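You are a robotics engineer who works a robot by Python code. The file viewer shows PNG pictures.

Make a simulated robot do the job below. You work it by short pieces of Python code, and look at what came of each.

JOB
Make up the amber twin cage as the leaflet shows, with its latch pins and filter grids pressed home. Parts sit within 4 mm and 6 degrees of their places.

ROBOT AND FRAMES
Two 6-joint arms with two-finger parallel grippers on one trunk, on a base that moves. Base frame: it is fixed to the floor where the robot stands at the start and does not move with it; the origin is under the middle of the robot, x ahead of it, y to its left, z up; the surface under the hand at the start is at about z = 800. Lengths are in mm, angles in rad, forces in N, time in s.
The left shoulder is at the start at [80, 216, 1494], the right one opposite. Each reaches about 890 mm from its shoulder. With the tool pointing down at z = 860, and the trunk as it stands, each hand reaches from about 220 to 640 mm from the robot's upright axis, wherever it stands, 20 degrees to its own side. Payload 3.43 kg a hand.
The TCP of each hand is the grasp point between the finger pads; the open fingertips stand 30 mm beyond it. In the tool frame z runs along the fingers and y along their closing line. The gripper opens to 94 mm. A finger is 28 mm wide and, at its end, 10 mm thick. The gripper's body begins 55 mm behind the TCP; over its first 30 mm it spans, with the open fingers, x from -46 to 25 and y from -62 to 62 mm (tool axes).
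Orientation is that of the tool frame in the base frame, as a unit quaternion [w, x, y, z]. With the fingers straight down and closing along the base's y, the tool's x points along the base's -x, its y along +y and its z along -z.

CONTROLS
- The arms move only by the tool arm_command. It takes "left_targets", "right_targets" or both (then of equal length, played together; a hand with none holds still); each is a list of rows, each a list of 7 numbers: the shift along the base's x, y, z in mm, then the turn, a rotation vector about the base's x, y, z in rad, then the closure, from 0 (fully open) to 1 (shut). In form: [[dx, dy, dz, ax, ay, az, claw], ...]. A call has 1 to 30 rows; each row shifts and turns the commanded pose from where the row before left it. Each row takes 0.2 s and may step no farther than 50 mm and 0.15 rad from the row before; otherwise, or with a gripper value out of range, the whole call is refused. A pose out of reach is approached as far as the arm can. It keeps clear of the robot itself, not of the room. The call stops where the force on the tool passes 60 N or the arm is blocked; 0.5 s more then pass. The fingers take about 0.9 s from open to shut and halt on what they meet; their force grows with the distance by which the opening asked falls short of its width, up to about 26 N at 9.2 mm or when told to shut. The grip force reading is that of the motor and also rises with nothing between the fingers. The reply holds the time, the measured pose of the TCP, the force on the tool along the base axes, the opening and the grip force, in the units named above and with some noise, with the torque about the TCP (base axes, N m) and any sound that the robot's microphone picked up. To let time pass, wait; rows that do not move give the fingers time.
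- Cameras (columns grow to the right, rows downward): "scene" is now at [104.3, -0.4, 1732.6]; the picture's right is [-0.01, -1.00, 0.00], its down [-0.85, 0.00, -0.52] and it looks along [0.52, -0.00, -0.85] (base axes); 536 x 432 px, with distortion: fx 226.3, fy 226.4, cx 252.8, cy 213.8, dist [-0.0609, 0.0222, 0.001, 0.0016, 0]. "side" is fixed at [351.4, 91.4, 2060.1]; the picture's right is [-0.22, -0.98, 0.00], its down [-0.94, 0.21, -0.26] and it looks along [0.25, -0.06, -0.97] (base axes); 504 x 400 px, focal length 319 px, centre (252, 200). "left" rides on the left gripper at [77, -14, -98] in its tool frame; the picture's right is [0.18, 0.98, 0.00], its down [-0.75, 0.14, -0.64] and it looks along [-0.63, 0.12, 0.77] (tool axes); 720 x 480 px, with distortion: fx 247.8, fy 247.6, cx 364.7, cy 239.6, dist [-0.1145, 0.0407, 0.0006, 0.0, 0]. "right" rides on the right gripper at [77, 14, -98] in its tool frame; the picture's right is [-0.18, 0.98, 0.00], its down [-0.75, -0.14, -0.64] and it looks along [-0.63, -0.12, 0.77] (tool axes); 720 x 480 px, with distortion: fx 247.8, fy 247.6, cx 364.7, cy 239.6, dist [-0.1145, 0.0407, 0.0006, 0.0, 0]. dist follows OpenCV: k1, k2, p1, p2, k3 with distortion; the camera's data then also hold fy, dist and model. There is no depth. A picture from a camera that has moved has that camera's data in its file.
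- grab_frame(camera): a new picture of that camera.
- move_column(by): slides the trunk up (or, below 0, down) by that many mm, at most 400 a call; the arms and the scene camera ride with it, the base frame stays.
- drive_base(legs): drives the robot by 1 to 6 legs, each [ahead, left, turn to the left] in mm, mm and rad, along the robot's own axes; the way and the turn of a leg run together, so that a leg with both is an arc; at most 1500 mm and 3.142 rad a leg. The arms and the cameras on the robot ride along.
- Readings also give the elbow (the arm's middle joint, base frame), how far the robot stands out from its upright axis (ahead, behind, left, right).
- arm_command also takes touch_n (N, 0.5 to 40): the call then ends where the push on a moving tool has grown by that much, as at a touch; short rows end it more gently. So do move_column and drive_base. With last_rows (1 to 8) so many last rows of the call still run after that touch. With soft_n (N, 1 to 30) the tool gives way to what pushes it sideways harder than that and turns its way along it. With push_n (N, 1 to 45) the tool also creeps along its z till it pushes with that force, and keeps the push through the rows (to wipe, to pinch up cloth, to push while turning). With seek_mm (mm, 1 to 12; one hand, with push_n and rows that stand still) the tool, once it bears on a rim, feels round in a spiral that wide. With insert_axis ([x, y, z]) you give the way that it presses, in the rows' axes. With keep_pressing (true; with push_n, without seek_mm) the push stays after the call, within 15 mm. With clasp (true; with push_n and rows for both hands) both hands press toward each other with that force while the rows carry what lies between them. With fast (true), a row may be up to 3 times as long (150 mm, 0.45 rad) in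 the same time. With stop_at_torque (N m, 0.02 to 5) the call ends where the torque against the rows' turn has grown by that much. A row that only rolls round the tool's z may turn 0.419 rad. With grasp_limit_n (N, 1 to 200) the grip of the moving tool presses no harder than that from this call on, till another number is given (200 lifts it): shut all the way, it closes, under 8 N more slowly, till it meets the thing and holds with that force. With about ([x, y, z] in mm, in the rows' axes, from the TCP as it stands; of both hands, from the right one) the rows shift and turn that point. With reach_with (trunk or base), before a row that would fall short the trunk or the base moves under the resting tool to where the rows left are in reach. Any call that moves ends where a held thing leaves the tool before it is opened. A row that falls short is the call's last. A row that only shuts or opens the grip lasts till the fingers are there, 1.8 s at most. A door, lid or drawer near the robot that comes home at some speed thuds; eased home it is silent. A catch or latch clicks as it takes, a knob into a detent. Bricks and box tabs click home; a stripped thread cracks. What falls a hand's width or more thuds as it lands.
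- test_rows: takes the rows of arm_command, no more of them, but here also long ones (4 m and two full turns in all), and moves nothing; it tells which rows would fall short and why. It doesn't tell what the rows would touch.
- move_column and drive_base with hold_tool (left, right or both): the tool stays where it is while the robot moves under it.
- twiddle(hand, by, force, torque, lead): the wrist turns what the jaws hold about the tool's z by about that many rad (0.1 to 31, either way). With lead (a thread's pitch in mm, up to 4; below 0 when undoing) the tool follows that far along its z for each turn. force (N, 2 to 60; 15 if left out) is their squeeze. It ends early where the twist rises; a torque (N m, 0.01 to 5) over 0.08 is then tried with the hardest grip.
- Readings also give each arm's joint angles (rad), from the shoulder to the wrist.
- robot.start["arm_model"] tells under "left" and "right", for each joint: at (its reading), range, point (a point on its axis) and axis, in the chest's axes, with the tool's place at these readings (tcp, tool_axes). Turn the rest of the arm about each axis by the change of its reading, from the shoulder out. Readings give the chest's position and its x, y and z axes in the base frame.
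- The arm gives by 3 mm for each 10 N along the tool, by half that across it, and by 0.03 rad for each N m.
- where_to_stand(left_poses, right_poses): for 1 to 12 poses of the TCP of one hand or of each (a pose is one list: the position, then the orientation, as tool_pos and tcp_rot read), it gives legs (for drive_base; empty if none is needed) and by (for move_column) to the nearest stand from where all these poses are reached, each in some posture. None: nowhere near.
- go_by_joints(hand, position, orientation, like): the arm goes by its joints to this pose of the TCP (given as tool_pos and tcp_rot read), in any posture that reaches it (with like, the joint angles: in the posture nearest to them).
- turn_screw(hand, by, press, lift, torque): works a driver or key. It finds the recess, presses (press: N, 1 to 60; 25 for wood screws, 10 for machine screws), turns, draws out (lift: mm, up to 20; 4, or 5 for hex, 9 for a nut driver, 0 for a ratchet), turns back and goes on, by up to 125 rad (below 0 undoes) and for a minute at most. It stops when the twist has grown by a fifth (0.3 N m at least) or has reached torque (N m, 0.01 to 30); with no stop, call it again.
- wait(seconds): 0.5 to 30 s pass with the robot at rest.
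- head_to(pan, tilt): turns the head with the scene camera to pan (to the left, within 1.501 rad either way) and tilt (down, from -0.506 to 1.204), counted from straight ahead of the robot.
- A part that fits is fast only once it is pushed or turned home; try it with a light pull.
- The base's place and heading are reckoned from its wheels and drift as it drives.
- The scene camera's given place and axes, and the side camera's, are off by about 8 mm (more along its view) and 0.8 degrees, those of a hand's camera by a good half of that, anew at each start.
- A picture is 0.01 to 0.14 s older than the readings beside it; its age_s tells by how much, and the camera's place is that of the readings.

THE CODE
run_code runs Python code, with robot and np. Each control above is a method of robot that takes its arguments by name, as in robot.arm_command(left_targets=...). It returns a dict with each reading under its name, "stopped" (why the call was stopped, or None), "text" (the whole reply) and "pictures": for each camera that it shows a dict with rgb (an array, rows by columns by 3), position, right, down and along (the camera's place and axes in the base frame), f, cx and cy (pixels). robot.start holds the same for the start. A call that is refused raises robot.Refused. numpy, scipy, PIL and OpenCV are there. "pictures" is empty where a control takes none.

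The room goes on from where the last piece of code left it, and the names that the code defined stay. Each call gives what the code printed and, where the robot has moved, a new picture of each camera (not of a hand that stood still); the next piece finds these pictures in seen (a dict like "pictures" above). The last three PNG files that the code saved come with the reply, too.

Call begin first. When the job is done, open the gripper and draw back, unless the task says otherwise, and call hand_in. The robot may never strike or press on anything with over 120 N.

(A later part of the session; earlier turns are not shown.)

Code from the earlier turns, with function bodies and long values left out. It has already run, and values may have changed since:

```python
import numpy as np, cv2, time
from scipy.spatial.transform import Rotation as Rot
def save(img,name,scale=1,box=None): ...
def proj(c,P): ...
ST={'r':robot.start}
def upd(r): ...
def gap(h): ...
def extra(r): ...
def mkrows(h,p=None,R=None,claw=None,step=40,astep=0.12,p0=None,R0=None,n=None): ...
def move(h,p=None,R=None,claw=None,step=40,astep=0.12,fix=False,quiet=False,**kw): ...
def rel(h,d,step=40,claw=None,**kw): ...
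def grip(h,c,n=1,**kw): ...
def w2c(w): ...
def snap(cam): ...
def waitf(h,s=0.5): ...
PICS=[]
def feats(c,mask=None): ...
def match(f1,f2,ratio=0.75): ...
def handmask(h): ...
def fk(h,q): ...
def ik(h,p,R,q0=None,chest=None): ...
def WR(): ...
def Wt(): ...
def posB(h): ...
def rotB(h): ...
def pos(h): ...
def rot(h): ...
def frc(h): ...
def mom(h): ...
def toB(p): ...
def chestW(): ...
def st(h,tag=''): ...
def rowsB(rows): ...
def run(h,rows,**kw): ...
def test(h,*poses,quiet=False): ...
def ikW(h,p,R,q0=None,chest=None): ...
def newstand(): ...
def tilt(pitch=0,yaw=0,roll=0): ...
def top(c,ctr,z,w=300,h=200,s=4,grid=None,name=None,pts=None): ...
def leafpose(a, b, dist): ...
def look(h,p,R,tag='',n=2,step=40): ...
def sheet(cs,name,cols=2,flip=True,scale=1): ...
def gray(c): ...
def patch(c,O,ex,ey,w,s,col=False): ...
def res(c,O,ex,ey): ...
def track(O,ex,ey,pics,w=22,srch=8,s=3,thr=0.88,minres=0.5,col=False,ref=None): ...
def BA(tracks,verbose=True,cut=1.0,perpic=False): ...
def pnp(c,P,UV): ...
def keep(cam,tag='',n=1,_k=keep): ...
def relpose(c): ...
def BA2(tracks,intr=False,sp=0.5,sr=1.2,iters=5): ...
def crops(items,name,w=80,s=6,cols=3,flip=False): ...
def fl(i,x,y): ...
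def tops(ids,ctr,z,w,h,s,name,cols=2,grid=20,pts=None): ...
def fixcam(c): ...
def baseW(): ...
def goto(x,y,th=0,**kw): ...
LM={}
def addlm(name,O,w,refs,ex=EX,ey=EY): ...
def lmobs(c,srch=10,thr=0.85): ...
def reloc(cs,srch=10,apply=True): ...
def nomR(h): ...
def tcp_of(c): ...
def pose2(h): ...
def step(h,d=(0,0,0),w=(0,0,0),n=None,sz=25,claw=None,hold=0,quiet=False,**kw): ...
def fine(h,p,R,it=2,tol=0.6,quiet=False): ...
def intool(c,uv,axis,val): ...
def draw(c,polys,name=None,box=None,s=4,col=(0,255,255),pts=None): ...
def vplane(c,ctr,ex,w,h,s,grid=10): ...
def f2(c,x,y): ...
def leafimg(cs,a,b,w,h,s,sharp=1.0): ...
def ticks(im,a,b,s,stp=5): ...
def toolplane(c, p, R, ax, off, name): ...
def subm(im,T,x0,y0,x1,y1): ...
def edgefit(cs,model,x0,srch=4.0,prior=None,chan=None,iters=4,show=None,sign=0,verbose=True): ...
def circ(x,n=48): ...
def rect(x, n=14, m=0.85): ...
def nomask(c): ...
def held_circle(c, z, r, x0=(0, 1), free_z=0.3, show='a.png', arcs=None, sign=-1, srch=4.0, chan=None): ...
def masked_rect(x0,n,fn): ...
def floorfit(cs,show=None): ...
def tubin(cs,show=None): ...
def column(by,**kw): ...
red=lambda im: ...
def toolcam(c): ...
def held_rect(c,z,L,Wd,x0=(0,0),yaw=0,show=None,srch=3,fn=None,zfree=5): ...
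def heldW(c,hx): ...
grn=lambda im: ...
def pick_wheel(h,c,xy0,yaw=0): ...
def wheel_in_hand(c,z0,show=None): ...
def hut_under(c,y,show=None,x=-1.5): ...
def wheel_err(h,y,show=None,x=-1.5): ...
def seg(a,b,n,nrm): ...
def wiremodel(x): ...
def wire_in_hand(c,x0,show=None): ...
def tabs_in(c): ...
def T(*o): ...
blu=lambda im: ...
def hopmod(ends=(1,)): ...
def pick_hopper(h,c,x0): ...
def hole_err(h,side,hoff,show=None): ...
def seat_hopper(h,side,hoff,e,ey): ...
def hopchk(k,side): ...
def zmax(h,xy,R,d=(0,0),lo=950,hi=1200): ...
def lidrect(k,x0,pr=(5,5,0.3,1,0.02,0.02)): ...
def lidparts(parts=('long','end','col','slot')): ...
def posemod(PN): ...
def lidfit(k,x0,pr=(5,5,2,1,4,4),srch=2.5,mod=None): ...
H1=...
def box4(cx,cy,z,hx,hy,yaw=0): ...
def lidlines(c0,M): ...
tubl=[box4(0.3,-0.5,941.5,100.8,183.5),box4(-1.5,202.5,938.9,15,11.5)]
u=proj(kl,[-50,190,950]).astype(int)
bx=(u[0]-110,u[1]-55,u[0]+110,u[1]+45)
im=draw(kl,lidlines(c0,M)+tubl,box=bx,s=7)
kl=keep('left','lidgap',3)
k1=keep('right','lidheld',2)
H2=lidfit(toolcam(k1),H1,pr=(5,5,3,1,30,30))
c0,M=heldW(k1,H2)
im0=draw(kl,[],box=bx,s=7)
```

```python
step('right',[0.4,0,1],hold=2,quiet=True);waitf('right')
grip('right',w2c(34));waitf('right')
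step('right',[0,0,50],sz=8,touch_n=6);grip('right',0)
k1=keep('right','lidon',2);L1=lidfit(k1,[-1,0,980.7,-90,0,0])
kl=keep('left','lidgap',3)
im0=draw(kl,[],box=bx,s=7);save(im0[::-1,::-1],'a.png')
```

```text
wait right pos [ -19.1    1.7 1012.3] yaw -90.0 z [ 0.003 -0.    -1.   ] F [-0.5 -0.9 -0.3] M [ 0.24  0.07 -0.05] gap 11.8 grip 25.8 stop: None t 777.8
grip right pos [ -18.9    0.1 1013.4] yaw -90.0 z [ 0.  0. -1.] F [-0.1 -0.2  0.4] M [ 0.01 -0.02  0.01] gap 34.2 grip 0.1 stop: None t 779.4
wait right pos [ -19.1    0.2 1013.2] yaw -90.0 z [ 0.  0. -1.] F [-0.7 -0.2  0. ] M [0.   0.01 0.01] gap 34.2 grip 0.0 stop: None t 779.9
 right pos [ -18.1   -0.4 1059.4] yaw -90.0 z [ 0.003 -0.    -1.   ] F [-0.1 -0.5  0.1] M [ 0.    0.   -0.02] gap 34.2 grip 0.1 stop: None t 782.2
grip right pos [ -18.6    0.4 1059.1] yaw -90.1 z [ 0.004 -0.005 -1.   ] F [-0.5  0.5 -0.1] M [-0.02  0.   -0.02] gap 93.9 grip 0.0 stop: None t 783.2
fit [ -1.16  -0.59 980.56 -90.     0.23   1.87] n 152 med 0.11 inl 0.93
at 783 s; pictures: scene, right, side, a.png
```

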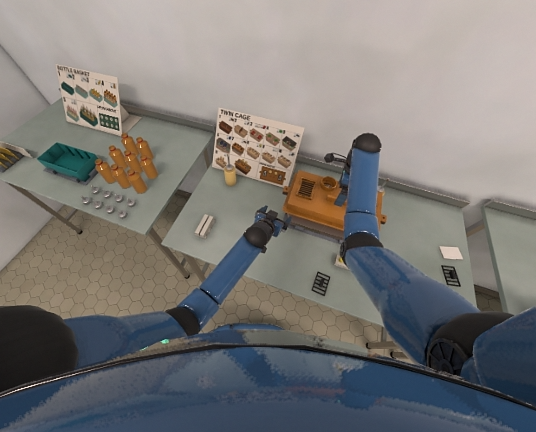

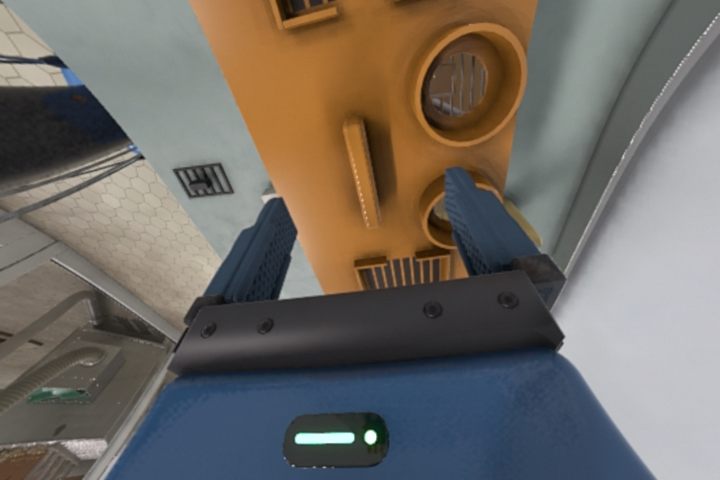

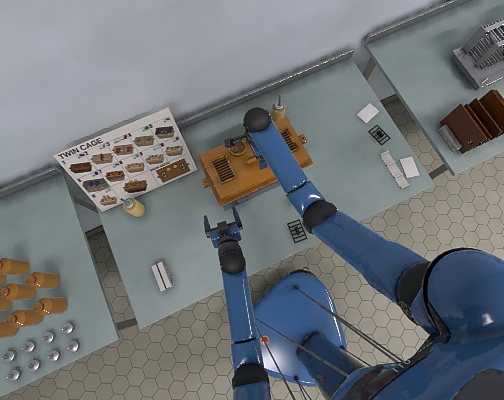

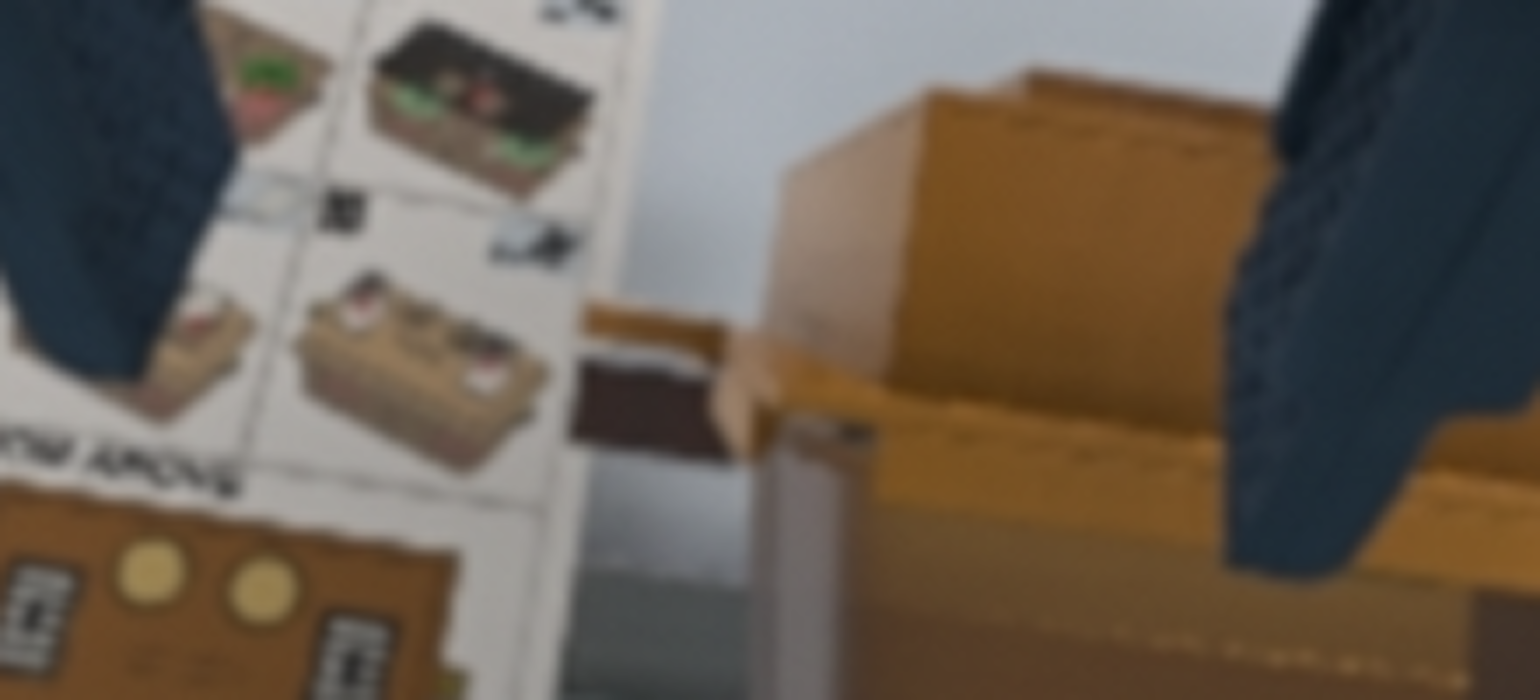

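```python
move('left',(-230,260,1000),tilt(50,-8),quiet=True)
move('left',(-330,400,1130),tilt(40,15))
move('right',(-150,-20,1075),tilt(15,-45),quiet=True)
move('right',(-250,-30,1120),tilt(40,10))
goto(-565,0,0)
print(pos('left'),pos('right'))
```

```text
left pos [-331.6  401.2 1128.9] yaw 15.0 z [ 0.623  0.166 -0.764] F [-0.3 -0.8 -0.5] M [-0.03  0.01  0.01] gap 93.9 grip 0.0 stop: None t 786.7
 right pos [-250.3  -30.3 1122.4] yaw 9.7 z [ 0.633  0.105 -0.767] F [0.3 0.5 0.1] M [-0.02 -0.01 -0.01] gap 93.9 grip 0.1 stop: None t 791.4
drive stop: None [-566.       4.314    0.005]
[-110.742  159.763 1128.8  ] [-176.597 -273.71  1120.8  ]
at 794 s; pictures: scene, right, left, side
```

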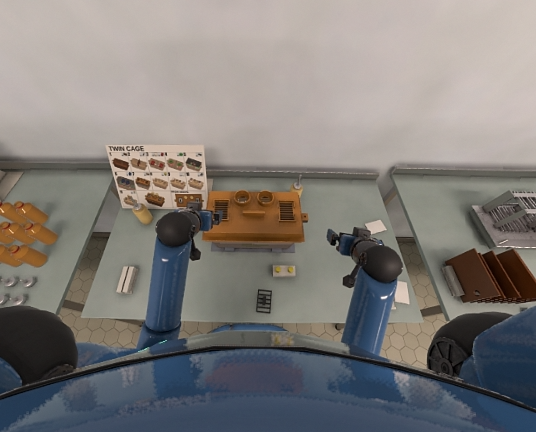

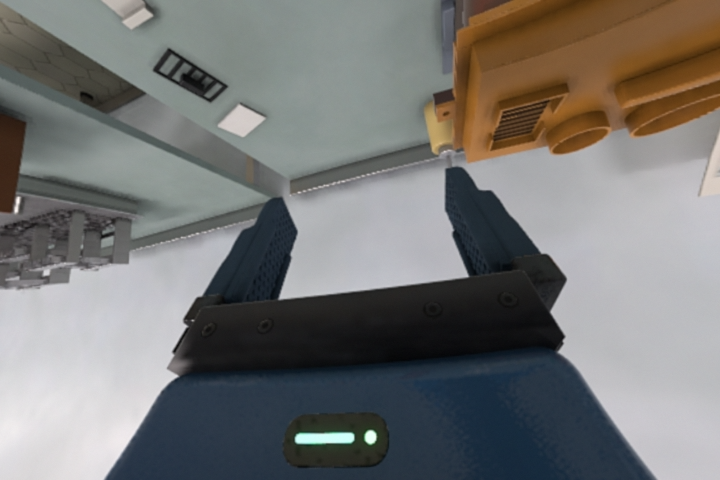

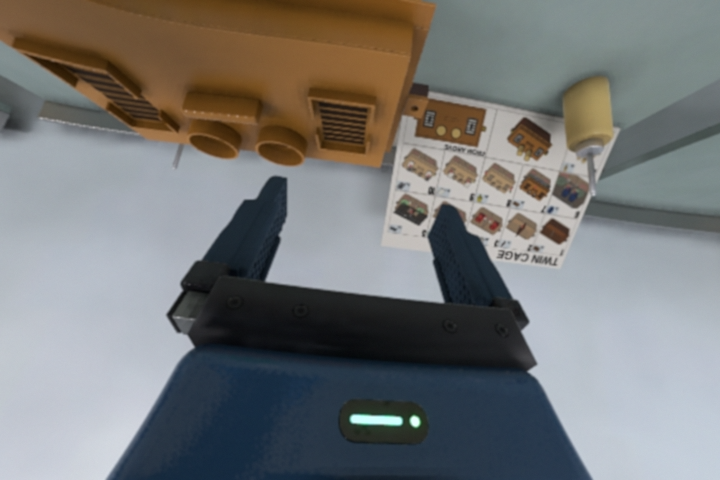

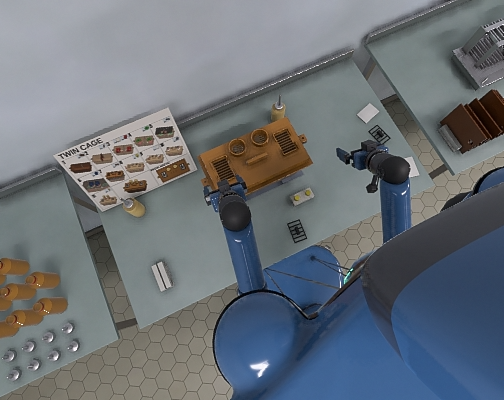

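```python
LM.pop('tabL',None);LM.pop('tabR',None)
ks=[look('right',(-190,-170,1020),tilt(10,0),'reloc'),look('left',(-130,300,1060),tilt(30,0),'reloc'),look('left',(-170,200,1040),tilt(15,-10),'reloc')]
reloc(ks)
grip('right',w2c(12));grip('left',w2c(12))
move('right',(-120,-260,1025),tilt(0,0),quiet=True);move('right',(60,-250,1020),tilt(0,0),quiet=True)
kR=look('right',(76,-217,990),tilt(0,0),'holeR',n=4,step=15)
move('left',(-120,260,1025),tilt(0,0),quiet=True);move('left',(60,250,1020),tilt(0,0),quiet=True)
kL=look('left',(76,216,990),tilt(0,0),'holeL',n=4,step=15)
print(kR['position'],kL['position'])
save(np.hstack([top(kL,(-1,202),945.5,50,50,14,grid=5),top(kR,(-1,-203),945.5,50,50,14,grid=5)]),'a.png')
```

```text
reloc dx,dy,dth(mrad) [-0.39  0.63 -4.61] shift at tub [-0.42 -1.98  0.  ]
 pic 220 8 med 0.33 [ 0.3 -0.7  0.6 -0.1 -1.1  0.9] {'pinblock1': 0.3, 'pinblock2': 0.4, 'pinblock3': 0.3, 'jigFR': 0.9, 'jigFL': 1.1}
 pic 221 14 med 0.09 [ 0.6 -0.4  0.5  0.4  0.5  0.1] {}
 pic 222 8 med 0.48 [ 0.9 -1.  -1.1 -0.3  0.5  0.7] {'pinblock0': 0.1, 'pinblock1': 0.4, 'jigFR': 1.6, 'jigFL': 2.2}
grip right pos [-192.5 -172.8 1020.5] yaw -0.4 z [ 0.176 -0.006 -0.984] F [ 0.5 -0.2  0.5] M [ 0.07 -0.03  0.02] gap 12.3 grip 0.0 stop: None t 801.7
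grip left pos [-167.6  197.4 1041.4] yaw -10.3 z [ 0.256 -0.043 -0.966] F [-0.7  0.1 -0.1] M [ 0.02 -0.01  0.02] gap 12.2 grip 0.0 stop: None t 803.3
[  -1.582 -202.64  1088.574] [  -6.919  203.525 1094.587]
at 813 s; pictures: scene, right, left, side, a.png
```

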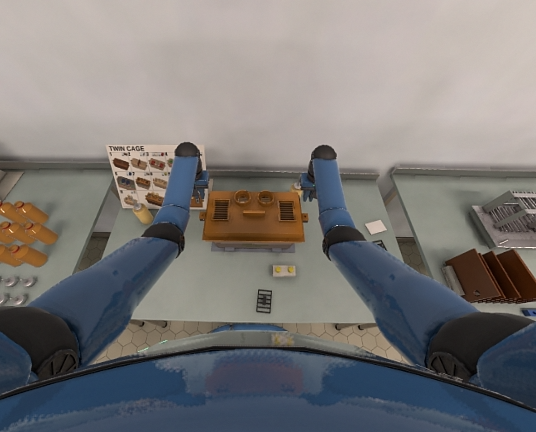

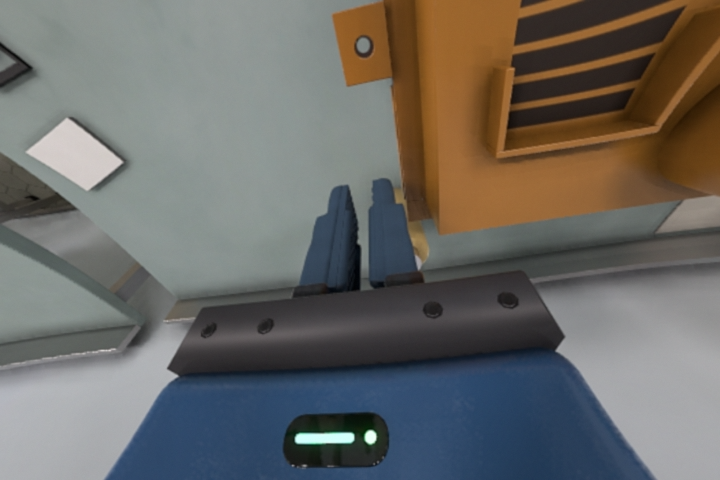

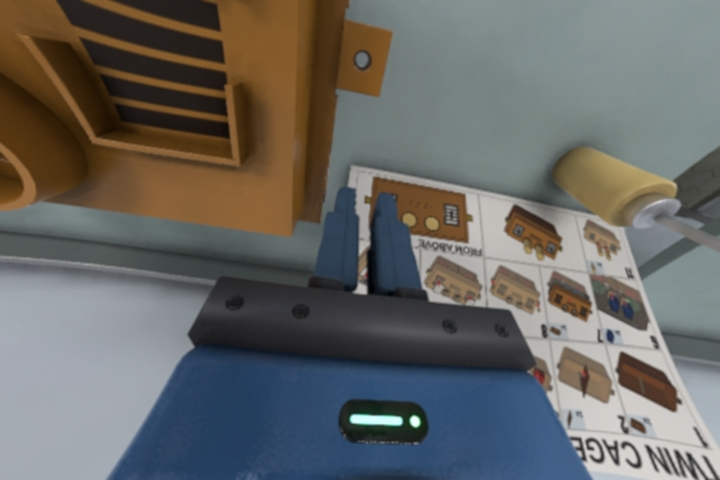

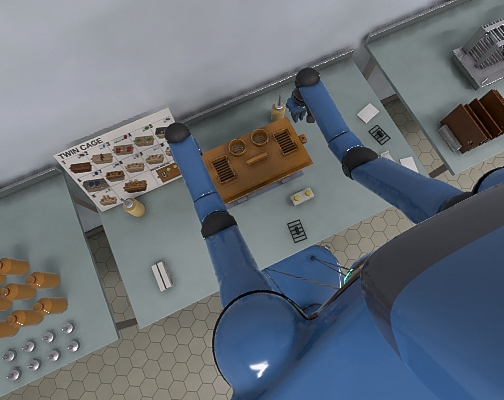

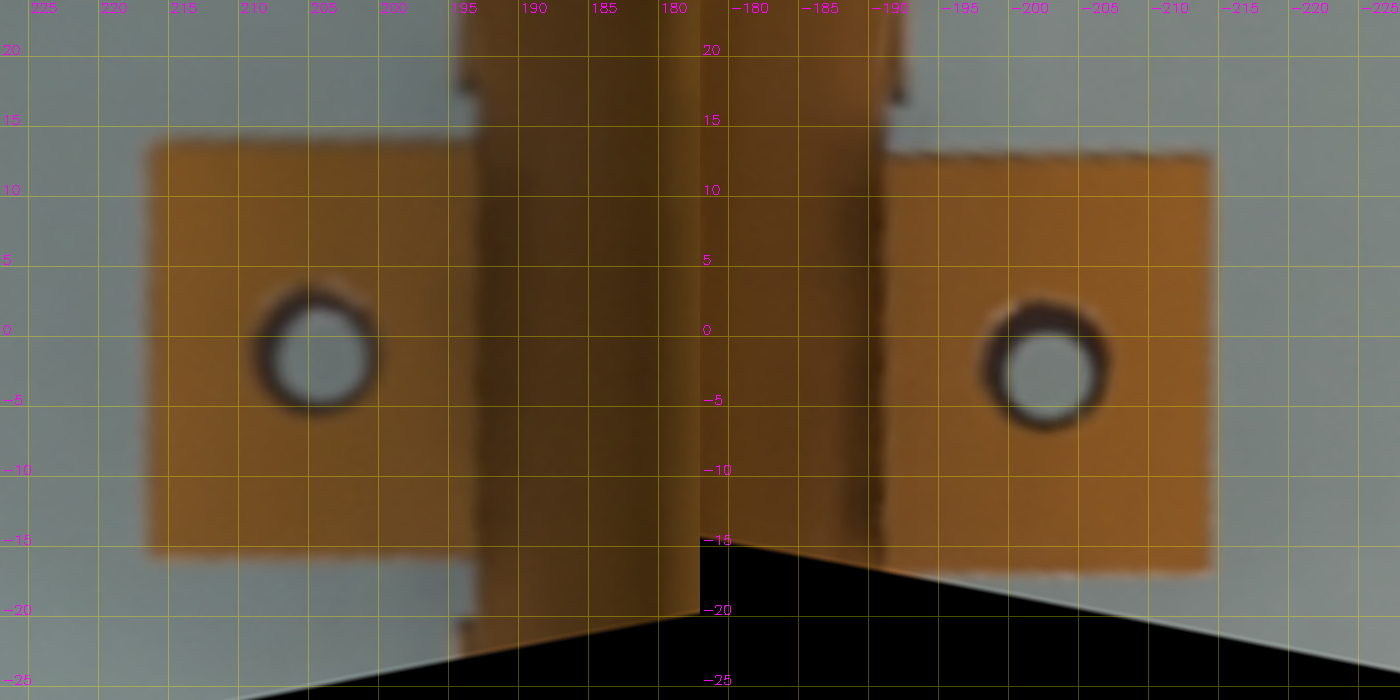

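```python
def yel(im):
    im=im.astype(np.float32);return (im[...,0]+im[...,1])/2-im[...,2]
move('left',(40,262,1020),tilt(0,0),quiet=True);move('left',(-130,280,1020),tilt(0,0),quiet=True)
move('right',(40,-262,1020),tilt(0,0),quiet=True);move('right',(-170,-230,1000),tilt(0,20),quiet=True)
grip('right',w2c(38))
print(test('right',((-180,-156,930),tilt(0,90)),((-178,-156,853),tilt(0,90)),((-178,-250,1020),tilt(0,90)),((-2,-250,1020),tilt(0,90)),((-2,-202,975),tilt(0,90))))
kp=look('right',(-180,-156,930),tilt(0,90),'pins',n=3)
print(ST['r']['right_joint angles'])
for y0 in(-104.5,-156.2):
    edgefit([kp,PICS[220],PICS[198],PICS[201],PICS[203]],circ,[-178,y0,834,10],srch=3,chan=yel,sign=-1)
crops([(kp,(-178,-156,830)),(PICS[201],(-178,-156,830)),(PICS[203],(-178,-156,830))],'a.png',w=70,s=7)
```

```text
!! off target by [-0.48  -3.646  1.6  ]
grip right pos [-171.  -233.5 1001.8] yaw 20.3 z [ 0.002 -0.004 -1.   ] F [-0.5  0.4  0. ] M [0.01 0.01 0.01] gap 38.6 grip 0.0 stop: None t 819.6
right 10 rows: every row is in reach
True
[-0.175, -0.119, 0.0, 1.836, 0.002, -1.723, -1.389]
fit [-179.93  -99.76  834.47   10.32] n 118 med 0.46 inl 0.63
fit [-177.26 -156.16  833.52   10.29] n 78 med 0.6 inl 0.5
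at 822 s; pictures: scene, right, left, side, a.png
```

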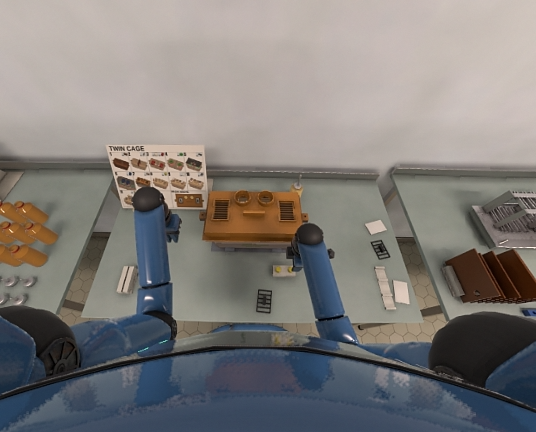

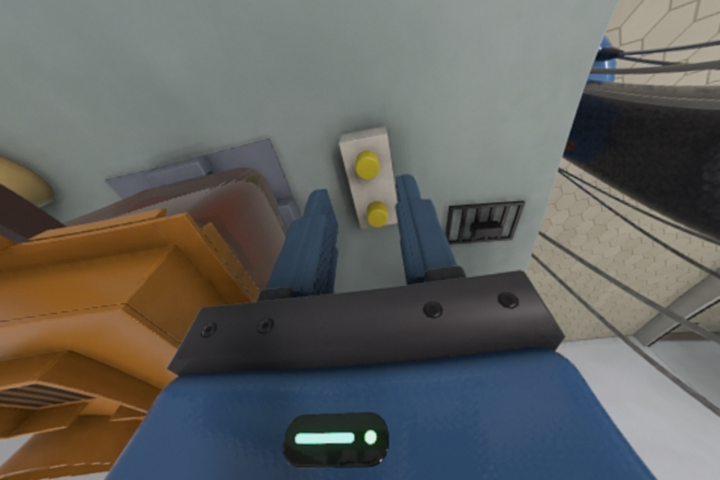

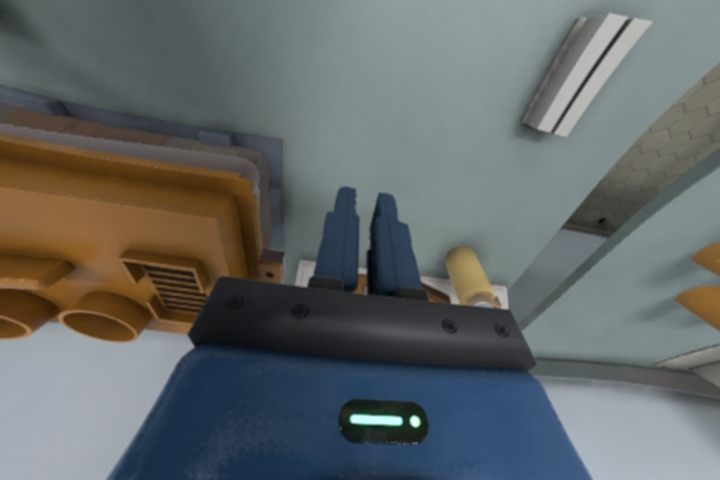

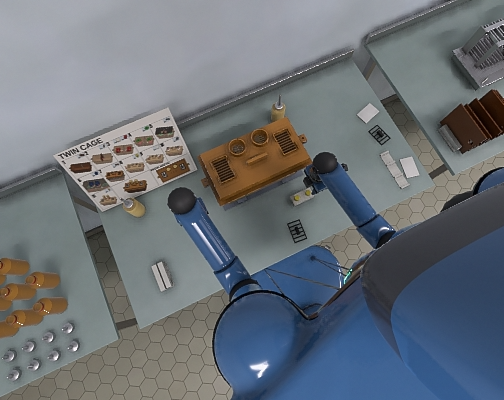

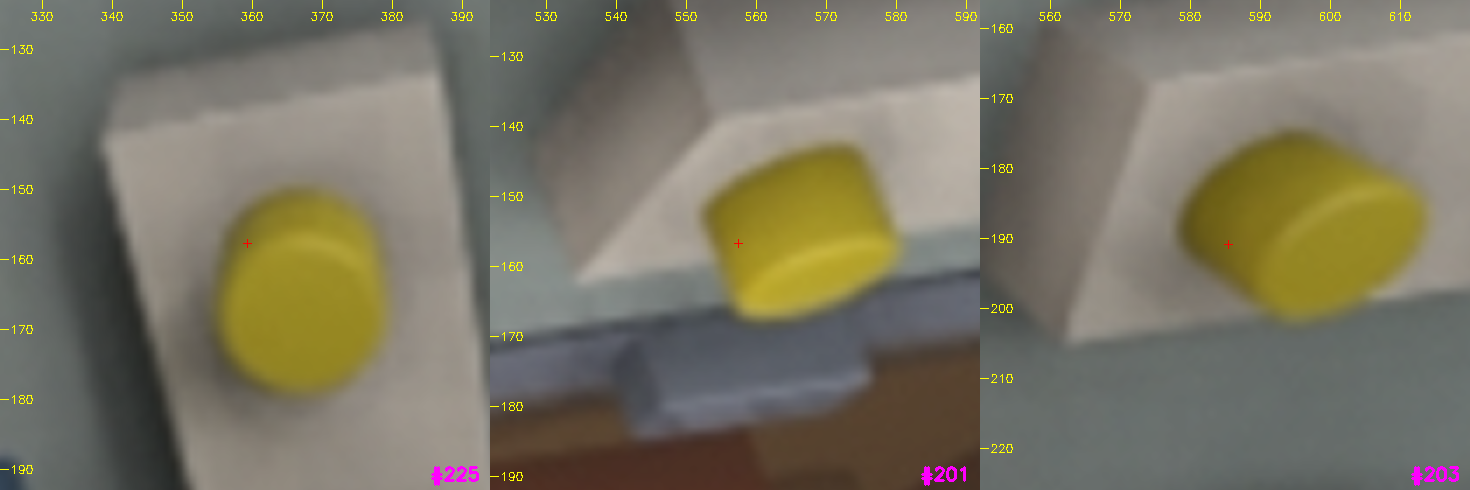

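```python
P_=T((225,367.3,167.5),(201,569,161.7),(203,602,192))
def cylsil(c,ctr,r,h,axis=np.array([0,0,1.]),n=48,m=8):
    """outline of a cylinder (top centre ctr, height h below) seen from camera c; returns function of x"""
    axis=axis/np.linalg.norm(axis);v=c['position']-ctr;v=v-axis*(v@axis);v/=np.linalg.norm(v);t=np.cross(axis,v)
    a=np.linspace(-1.35,1.35,n//2);D=np.cos(a)[:,None]*v+np.sin(a)[:,None]*t
    def mod(x):
        c0=np.array(x[:3]);r=x[3];h=x[4]
        zs=np.linspace(0.2,0.8,m)[:,None]*h*axis
        P=np.vstack([c0-r*D,c0+r*D-h*axis,c0+r*t-zs,c0-r*t-zs]);N=np.vstack([-D,D,np.tile(t,(m,1)),np.tile(-t,(m,1))]);return P,N
    return mod
for i in (225,201,203):
    c=PICS[i];edgefit([c],cylsil(c,P_,9.5,15),[*P_,9.5,15],prior=[3,3,0.3,2,4],srch=3,chan=yel,sign=-1)
```

```text
[-182.9 -150.8  840.4] [0.62, 0.67, 1.05]
fit [-183.38 -150.36  840.44    9.54   13.87] n 64 med 0.1 inl 0.98
fit [-183.47 -151.58  840.42    9.47   15.07] n 64 med 0.08 inl 1.0
fit [-181.53 -150.51  840.45    9.44   14.69] n 64 med 0.05 inl 1.0
at 822 s; pictures: none, as the robot has not moved
```

```python
def pinfit(c,x0,pz=0.3):
    x=np.r_[x0[:3],9.5,14.7]
    for s in(4,2.5): x=edgefit([nomask(c)],cylsil(c,x[:3],9.5,15),x,prior=[3,3,pz,0.3,0.5],srch=s,chan=yel,sign=-1,verbose=s<3)
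    return x
def pick_pin(h,x0,yaw):
    R=tilt(0,yaw)
    move(h,(x0[0],x0[1],882),R,step=12,touch_n=5,claw=w2c(36));upd(robot.wait(seconds=0.5))
    c=keep(h,'pin',3);x=pinfit(c,x0);p,Rc=tcp_of(c)
    off=Rc@np.array([0,-0.9 if h=='left' else 0.2,0])
    step(h,[x[0]-p[0]+off[0],x[1]-p[1]+off[1],x[2]+17.3-p[2]],w=Rot.from_matrix(R@Rc.T).as_rotvec(),sz=5,touch_n=4,hold=1)
    c=keep(h,'pin',3);x=pinfit(c,x);p,Rc=tcp_of(c);print('pin - tcp',x[:3]-p)
    return c,x,p
c,x,p=pick_pin('right',[-183.4,-150.4,840.4],90)
crops([(c,(360,195))],'a.png',w=100,s=7,cols=1)
```

```text
right pos [-183.4 -149.2  881.5] yaw 89.8 z [ 0.002  0.001 -1.   ] F [-0.8 -0.4  0.4] M [-0.01  0.    0.03] gap 36.2 grip 0.0 stop: None t 824.8
fit [-182.18 -150.03  840.41    9.55   14.44] n 64 med 0.08 inl 1.0
 right pos [-180.  -150.5  858.9] yaw 90.3 z [ 0.003 -0.    -1.   ] F [-0.8 -0.3 -0.3] M [ 0.02 -0.    0.  ] gap 36.2 grip 0.0 stop: None t 826.9
fit [-181.14 -149.41  840.43    9.44   15.15] n 64 med 0.05 inl 1.0
pin - tcp [ -0.521   0.503 -17.908]
at 827 s; pictures: scene, right, side, a.png
```

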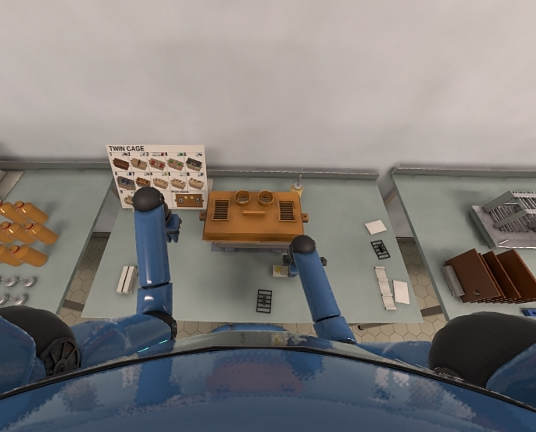

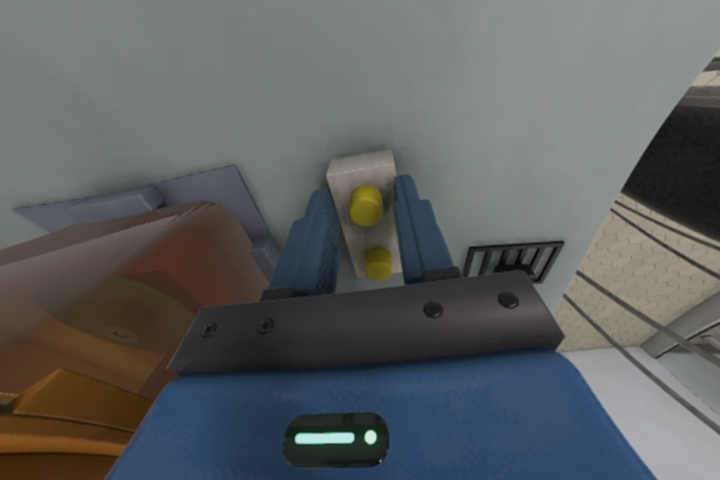

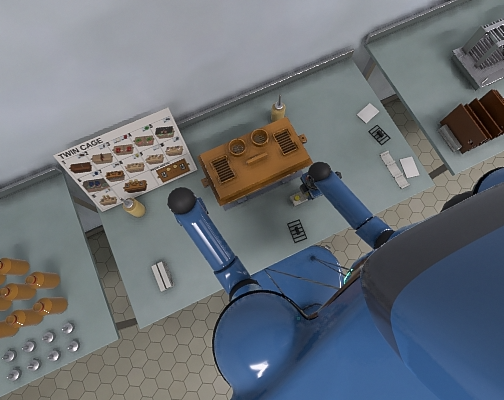

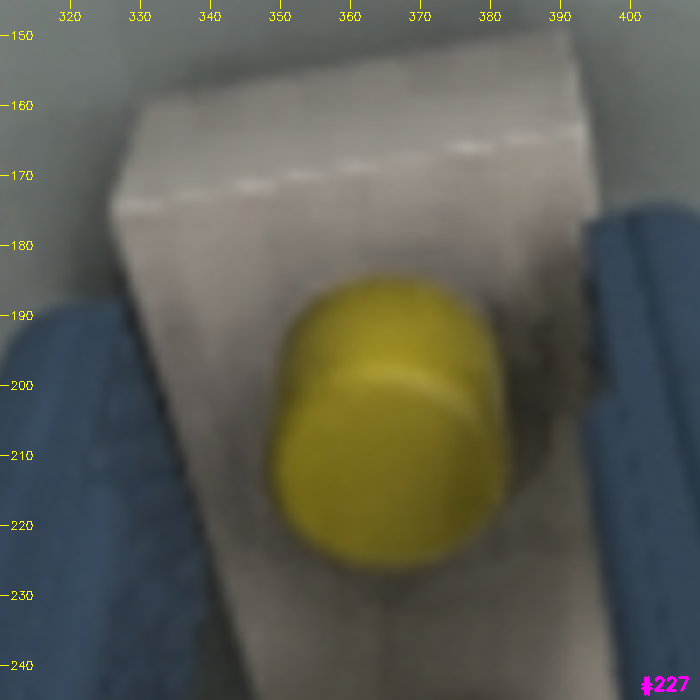

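```python
step('right',[-0.5,0.4,-0.6],hold=1,quiet=True)
grip('right',1.0,grasp_limit_n=200);waitf('right')
step('right',[0,0,10],sz=1.5,touch_n=8);step('right',[0,0,30],sz=3,touch_n=8);waitf('right')
c=keep('right','pinheld',3)
PH=pinfit(toolcam(c),[0,0,-17.3],pz=1.0)
crops([(c,(360,190))],'a.png',w=100,s=7,cols=1)
```

```text
grip right pos [-181.5 -150.6  858.7] yaw 90.3 z [ 0.003 -0.    -1.   ] F [ 0.3 -0.4 -0.5] M [ 0.03 -0.02 -0.01] gap 18.1 grip 26.3 stop: None t 828.2
wait right pos [-181.5 -150.6  858.7] yaw 90.3 z [ 0.003 -0.    -1.   ] F [-0.4 -0.4 -0.2] M [-0.02 -0.04  0.02] gap 18.1 grip 25.9 stop: None t 828.7
 right pos [-180.8 -149.2  867.8] yaw 90.3 z [ 0.003 -0.    -1.   ] F [-0.3 -0.2 -0.6] M [-0.03  0.03  0.01] gap 18.1 grip 26.0 stop: None t 830.6
 right pos [-180.8 -147.8  898.9] yaw 90.3 z [ 0.004  0.001 -1.   ] F [-0.8  0.7 -0.6] M [-0.   -0.02  0.01] gap 18.1 grip 25.6 stop: None t 833.0
wait right pos [-181.2 -148.   898.6] yaw 90.3 z [ 0.003 -0.    -1.   ] F [ 0.7  0.9 -0.1] M [-0.02  0.   -0.01] gap 18.1 grip 26.1 stop: None t 833.5
fit [  0.26  -0.54 -16.83   8.66  17.11] n 46 med 0.19 inl 0.85
at 834 s; pictures: scene, right, side, a.png
```

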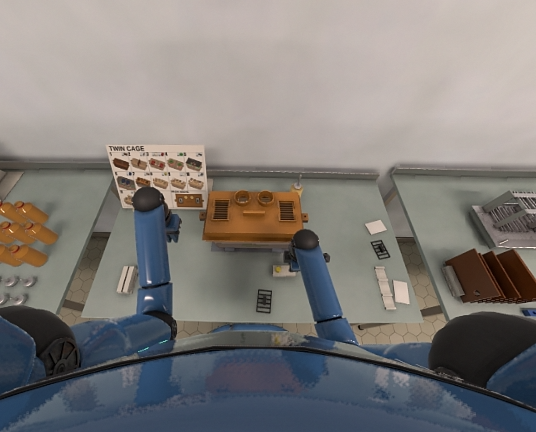

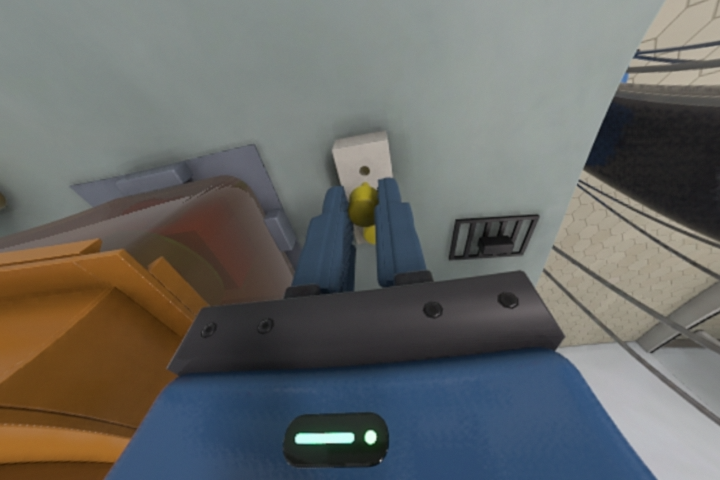

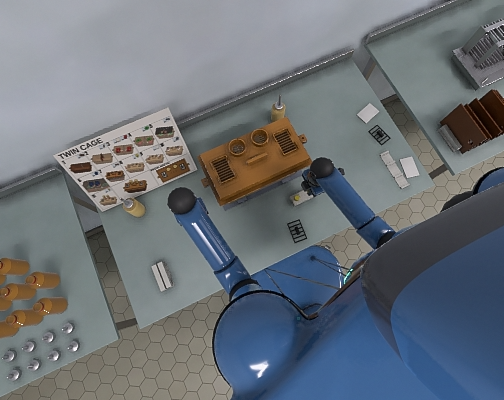

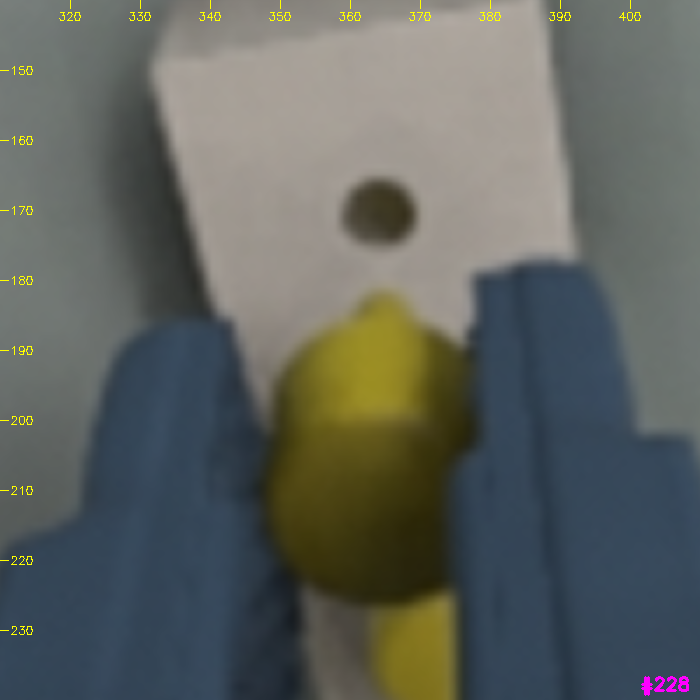

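```python
print(intool(c,(364.5,181.5),0,2.5),intool(c,(364.5,226.3),2,17.3),intool(c,(364.5,185.5),2,32.2))
R=tilt(0,90)
move('right',(-185,-255,930),R,step=25,quiet=True);move('right',(-185,-255,1010),R,step=25,quiet=True);move('right',(-2,-250,1010),R,step=30,quiet=True)
move('right',(-2.5,-202.8,1010),R,step=12,touch_n=5);fine('right',(-2.5,-202.8,1010),R)
c=keep('right','pinover',3)
def tabparts(s):
    # lid frame: x along the lid (lid x = -W Y), tab top 35.2 under the lid's top
    z=-35.2;S=[seg([s*214.3,-12,z],[s*214.3,12,z],10,[s*1.,0,0])]
    for q in(1,-1): S.append(seg([s*196,q*15,z],[s*212,q*15,z],6,[0,q*1.,0]))
    P,N=circ([s*202.7,0,z,4.65],16);S.append((P,-N))
    return np.vstack([a for a,b in S]),np.vstack([b for a,b in S])
top(c,(-2,-203),945.4,70,70,10,grid=5,name='a.png');None
```

```text
[ 2.5    0.347 50.705] [-9.588 -1.786 17.3  ] [ 8.997  1.727 32.2  ]
 right pos [  -3.6 -202.8 1011.6] yaw 89.8 z [ 0.001 -0.002 -1.   ] F [ 0.9 -0.8 -0.1] M [-0.03 -0.03 -0.01] gap 18.1 grip 26.0 stop: None t 840.4
fine right [  -3.4 -202.9 1008.9] err [-0.9 -0.1 -1.1] [-1.6 -1.5 -3.9] F [ 0.4  0.4 -0.7]
at 842 s; pictures: scene, right, side, a.png
```

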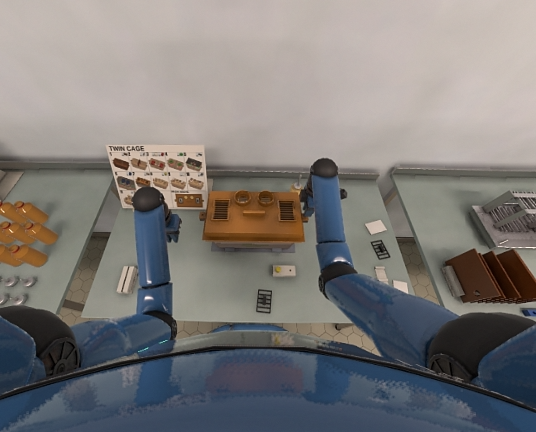

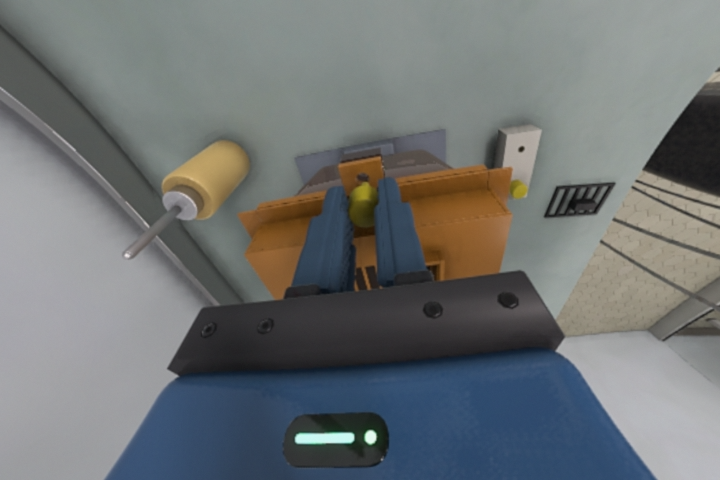

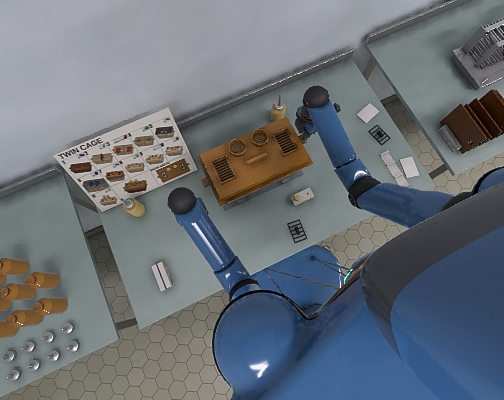

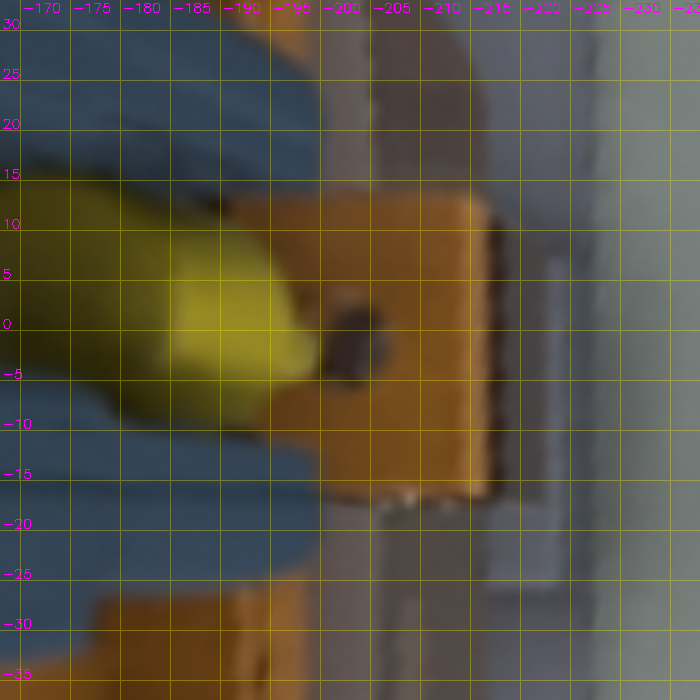

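```python
p,Rc=tcp_of(c);print(p,Rc[:,2])
tip=p+Rc@np.array([-0.3,0.1,50.7]);print(tip)
step('right',[-2.3-tip[0],-202.6-tip[1],947.5-tip[2]],sz=3,touch_n=3,hold=2)
c=keep('right','pinover',4);p,Rc=tcp_of(c);tip=p+Rc@np.array([-0.3,0.1,50.7]);print(tip)
top(c,(-2,-203),945.4,50,50,14,grid=5,name='a.png');None
```

```text
[  -3.493 -203.273 1008.73 ] [ 0.002 -0.002 -1.   ]
[  -3.506 -203.055  958.029]
 right pos [  -1.9 -202.7  998.3] yaw 89.8 z [ 0.001 -0.002 -1.   ] F [-0.1 -0.2 -0.5] M [ 0.03 -0.01  0.  ] gap 18.1 grip 25.9 stop: None t 843.2
[  -2.861 -201.558  948.486]
at 843 s; pictures: scene, right, side, a.png
```

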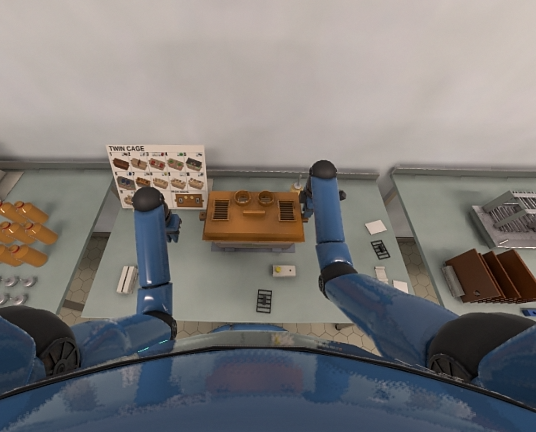

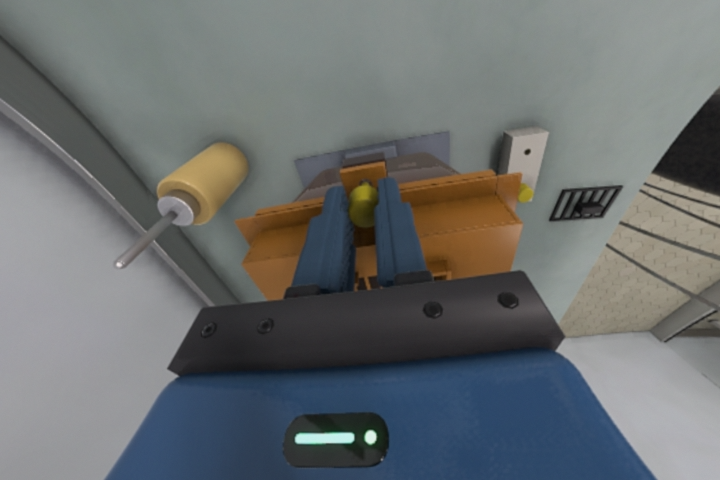

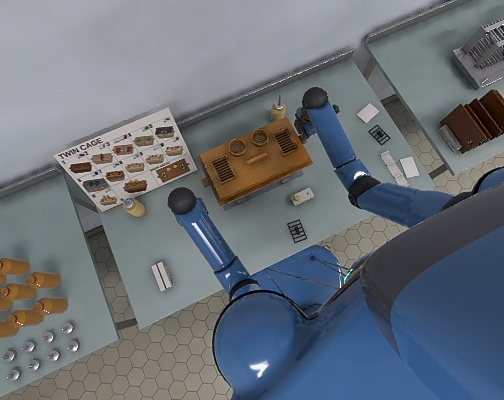

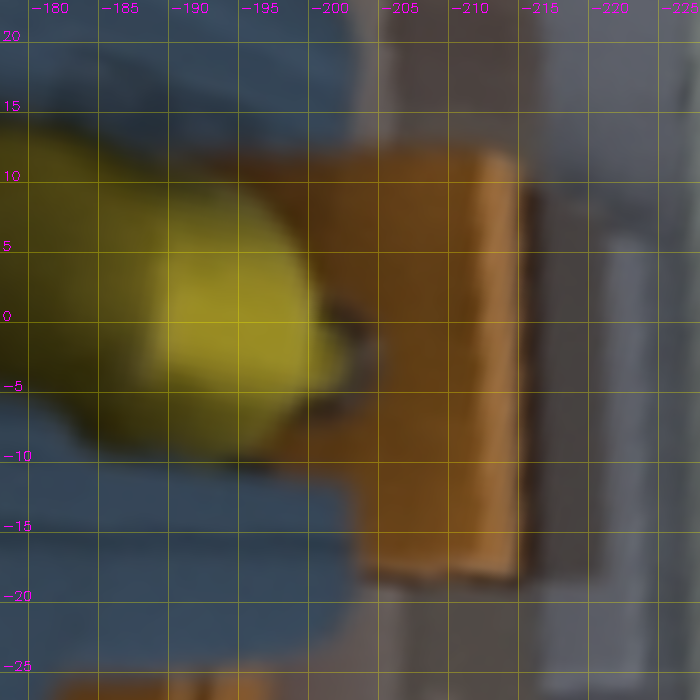

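```python
step('right',[-0.4,0.3,-2],hold=1,touch_n=3,quiet=True)
r=step('right',[0,0,-19],sz=1,touch_n=4);waitf('right');print(r['text'][-300:])
```

```text
right pos [  -3.5 -203.   994.5] yaw 89.8 z [-0.002 -0.001 -1.   ] F [ 0.6 -0.5  1.4] M [-0.01 -0.02  0.02] gap 18.1 grip 26.2 stop: stopped in row 6 (right hand): the force on the tool changed by as much as was asked; the commanded pose now lies on the row's line, as far along as the tool got t 845.6
   >> stopped in row 6 (right hand): the force on the tool changed by as much as was asked; the commanded pose now lies on the row's line, as far along as the tool got
wait right pos [  -3.8 -203.   994.9] yaw 89.8 z [ 0.003 -0.    -1.   ] F [ 0.5 -0.4 -0.4] M [-0.03 -0.08  0.01] gap 18.1 grip 26.2 stop: None t 846.1
4.6, -134.0, 1487.5]
chest axes: [[0.9712, 0.2382, -0.0002], [-0.2382, 0.9712, 0.0], [0.0002, 0.0001, 1.0]]
head pan, tilt: [0.002, 1.021]
stopped in row 6 (right hand): the force on the tool changed by as much as was asked; the commanded pose now lies on the row's line, as far along as the tool got
at 846 s; pictures: scene, right, side
```

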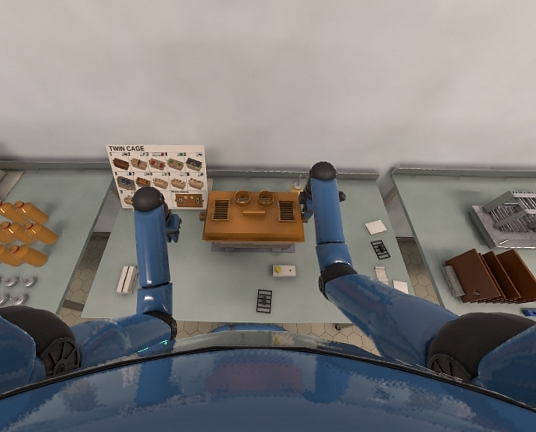

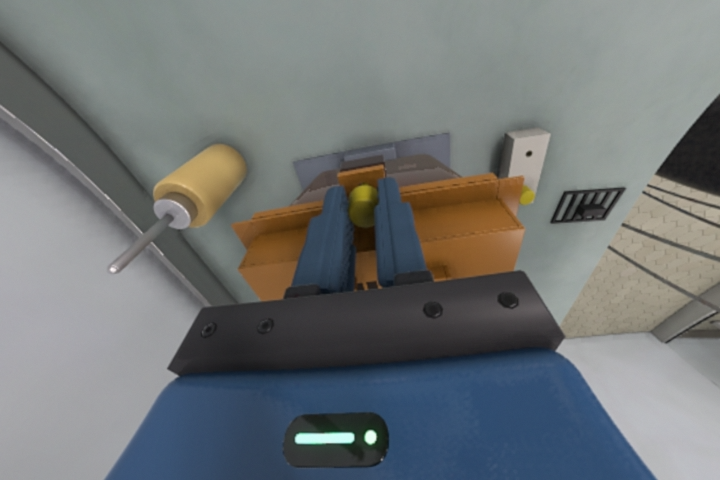

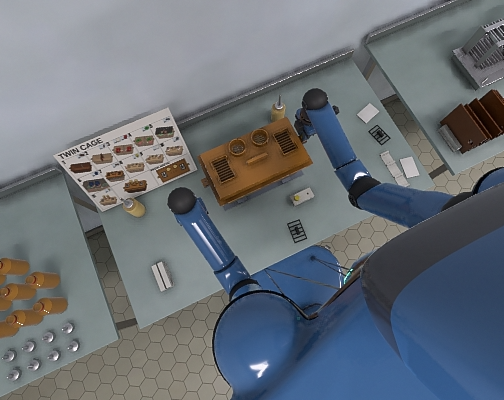

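```python
c=keep('right','pinover',4);p,Rc=tcp_of(c);tip=p+Rc@np.array([-0.3,0.1,50.7]);print(tip)
top(c,(-2,-203),945.4,50,50,14,grid=5,name='a.png')
crops([(PICS[228],(364,195)),(PICS[230],(364,195)),(c,(364,195))],'b.png',w=70,s=7,cols=3)
print(ST['r']['right_elbow'],ST['r']['left_elbow'])
for pp,RR in [((-200,-120,975),tilt(55,-20)),((-220,-100,975),tilt(55,-25)),((-200,-60,975),tilt(55,-35)),((-180,-130,960),tilt(60,-40))]:
    print(test('left',((-250,200,1040),tilt(30,-10)),(pp,RR)))
```

```text
[  -4.394 -201.508  943.367]
[533.6, -284.1, 1161.8] [324.5, 116.5, 1130.4]
left 5 rows: left hand would fall short: row 5 (row 5: the arm would meet the robot's body; short by 46.0 mm and 0.07 rad; no clear posture reaches the last pose from here; it does with the base -100.0 mm ahead and 0.0 to the left; it does with the tool turned by [-0.157, 0.017, -0.209] rad about the base axes; with reach_with the robot looks for a place from which the rows are in reach)
False
left 5 rows: left hand would fall short: row 5 (row 5: the arm would meet the robot's body; short by 39.0 mm and 0.052 rad; no clear posture reaches the last pose from here; it does with the base -100.0 mm ahead and 0.0 to the left; it does with the tool turned by [-0.14, 0.035, -0.209] rad about the base axes; with reach_with the robot looks for a place from which the rows are in reach)
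False
left 4 rows: every row is in reach
True
left 5 rows: every row is in reach
True
at 846 s; pictures: scene, side, a.png, b.png
```

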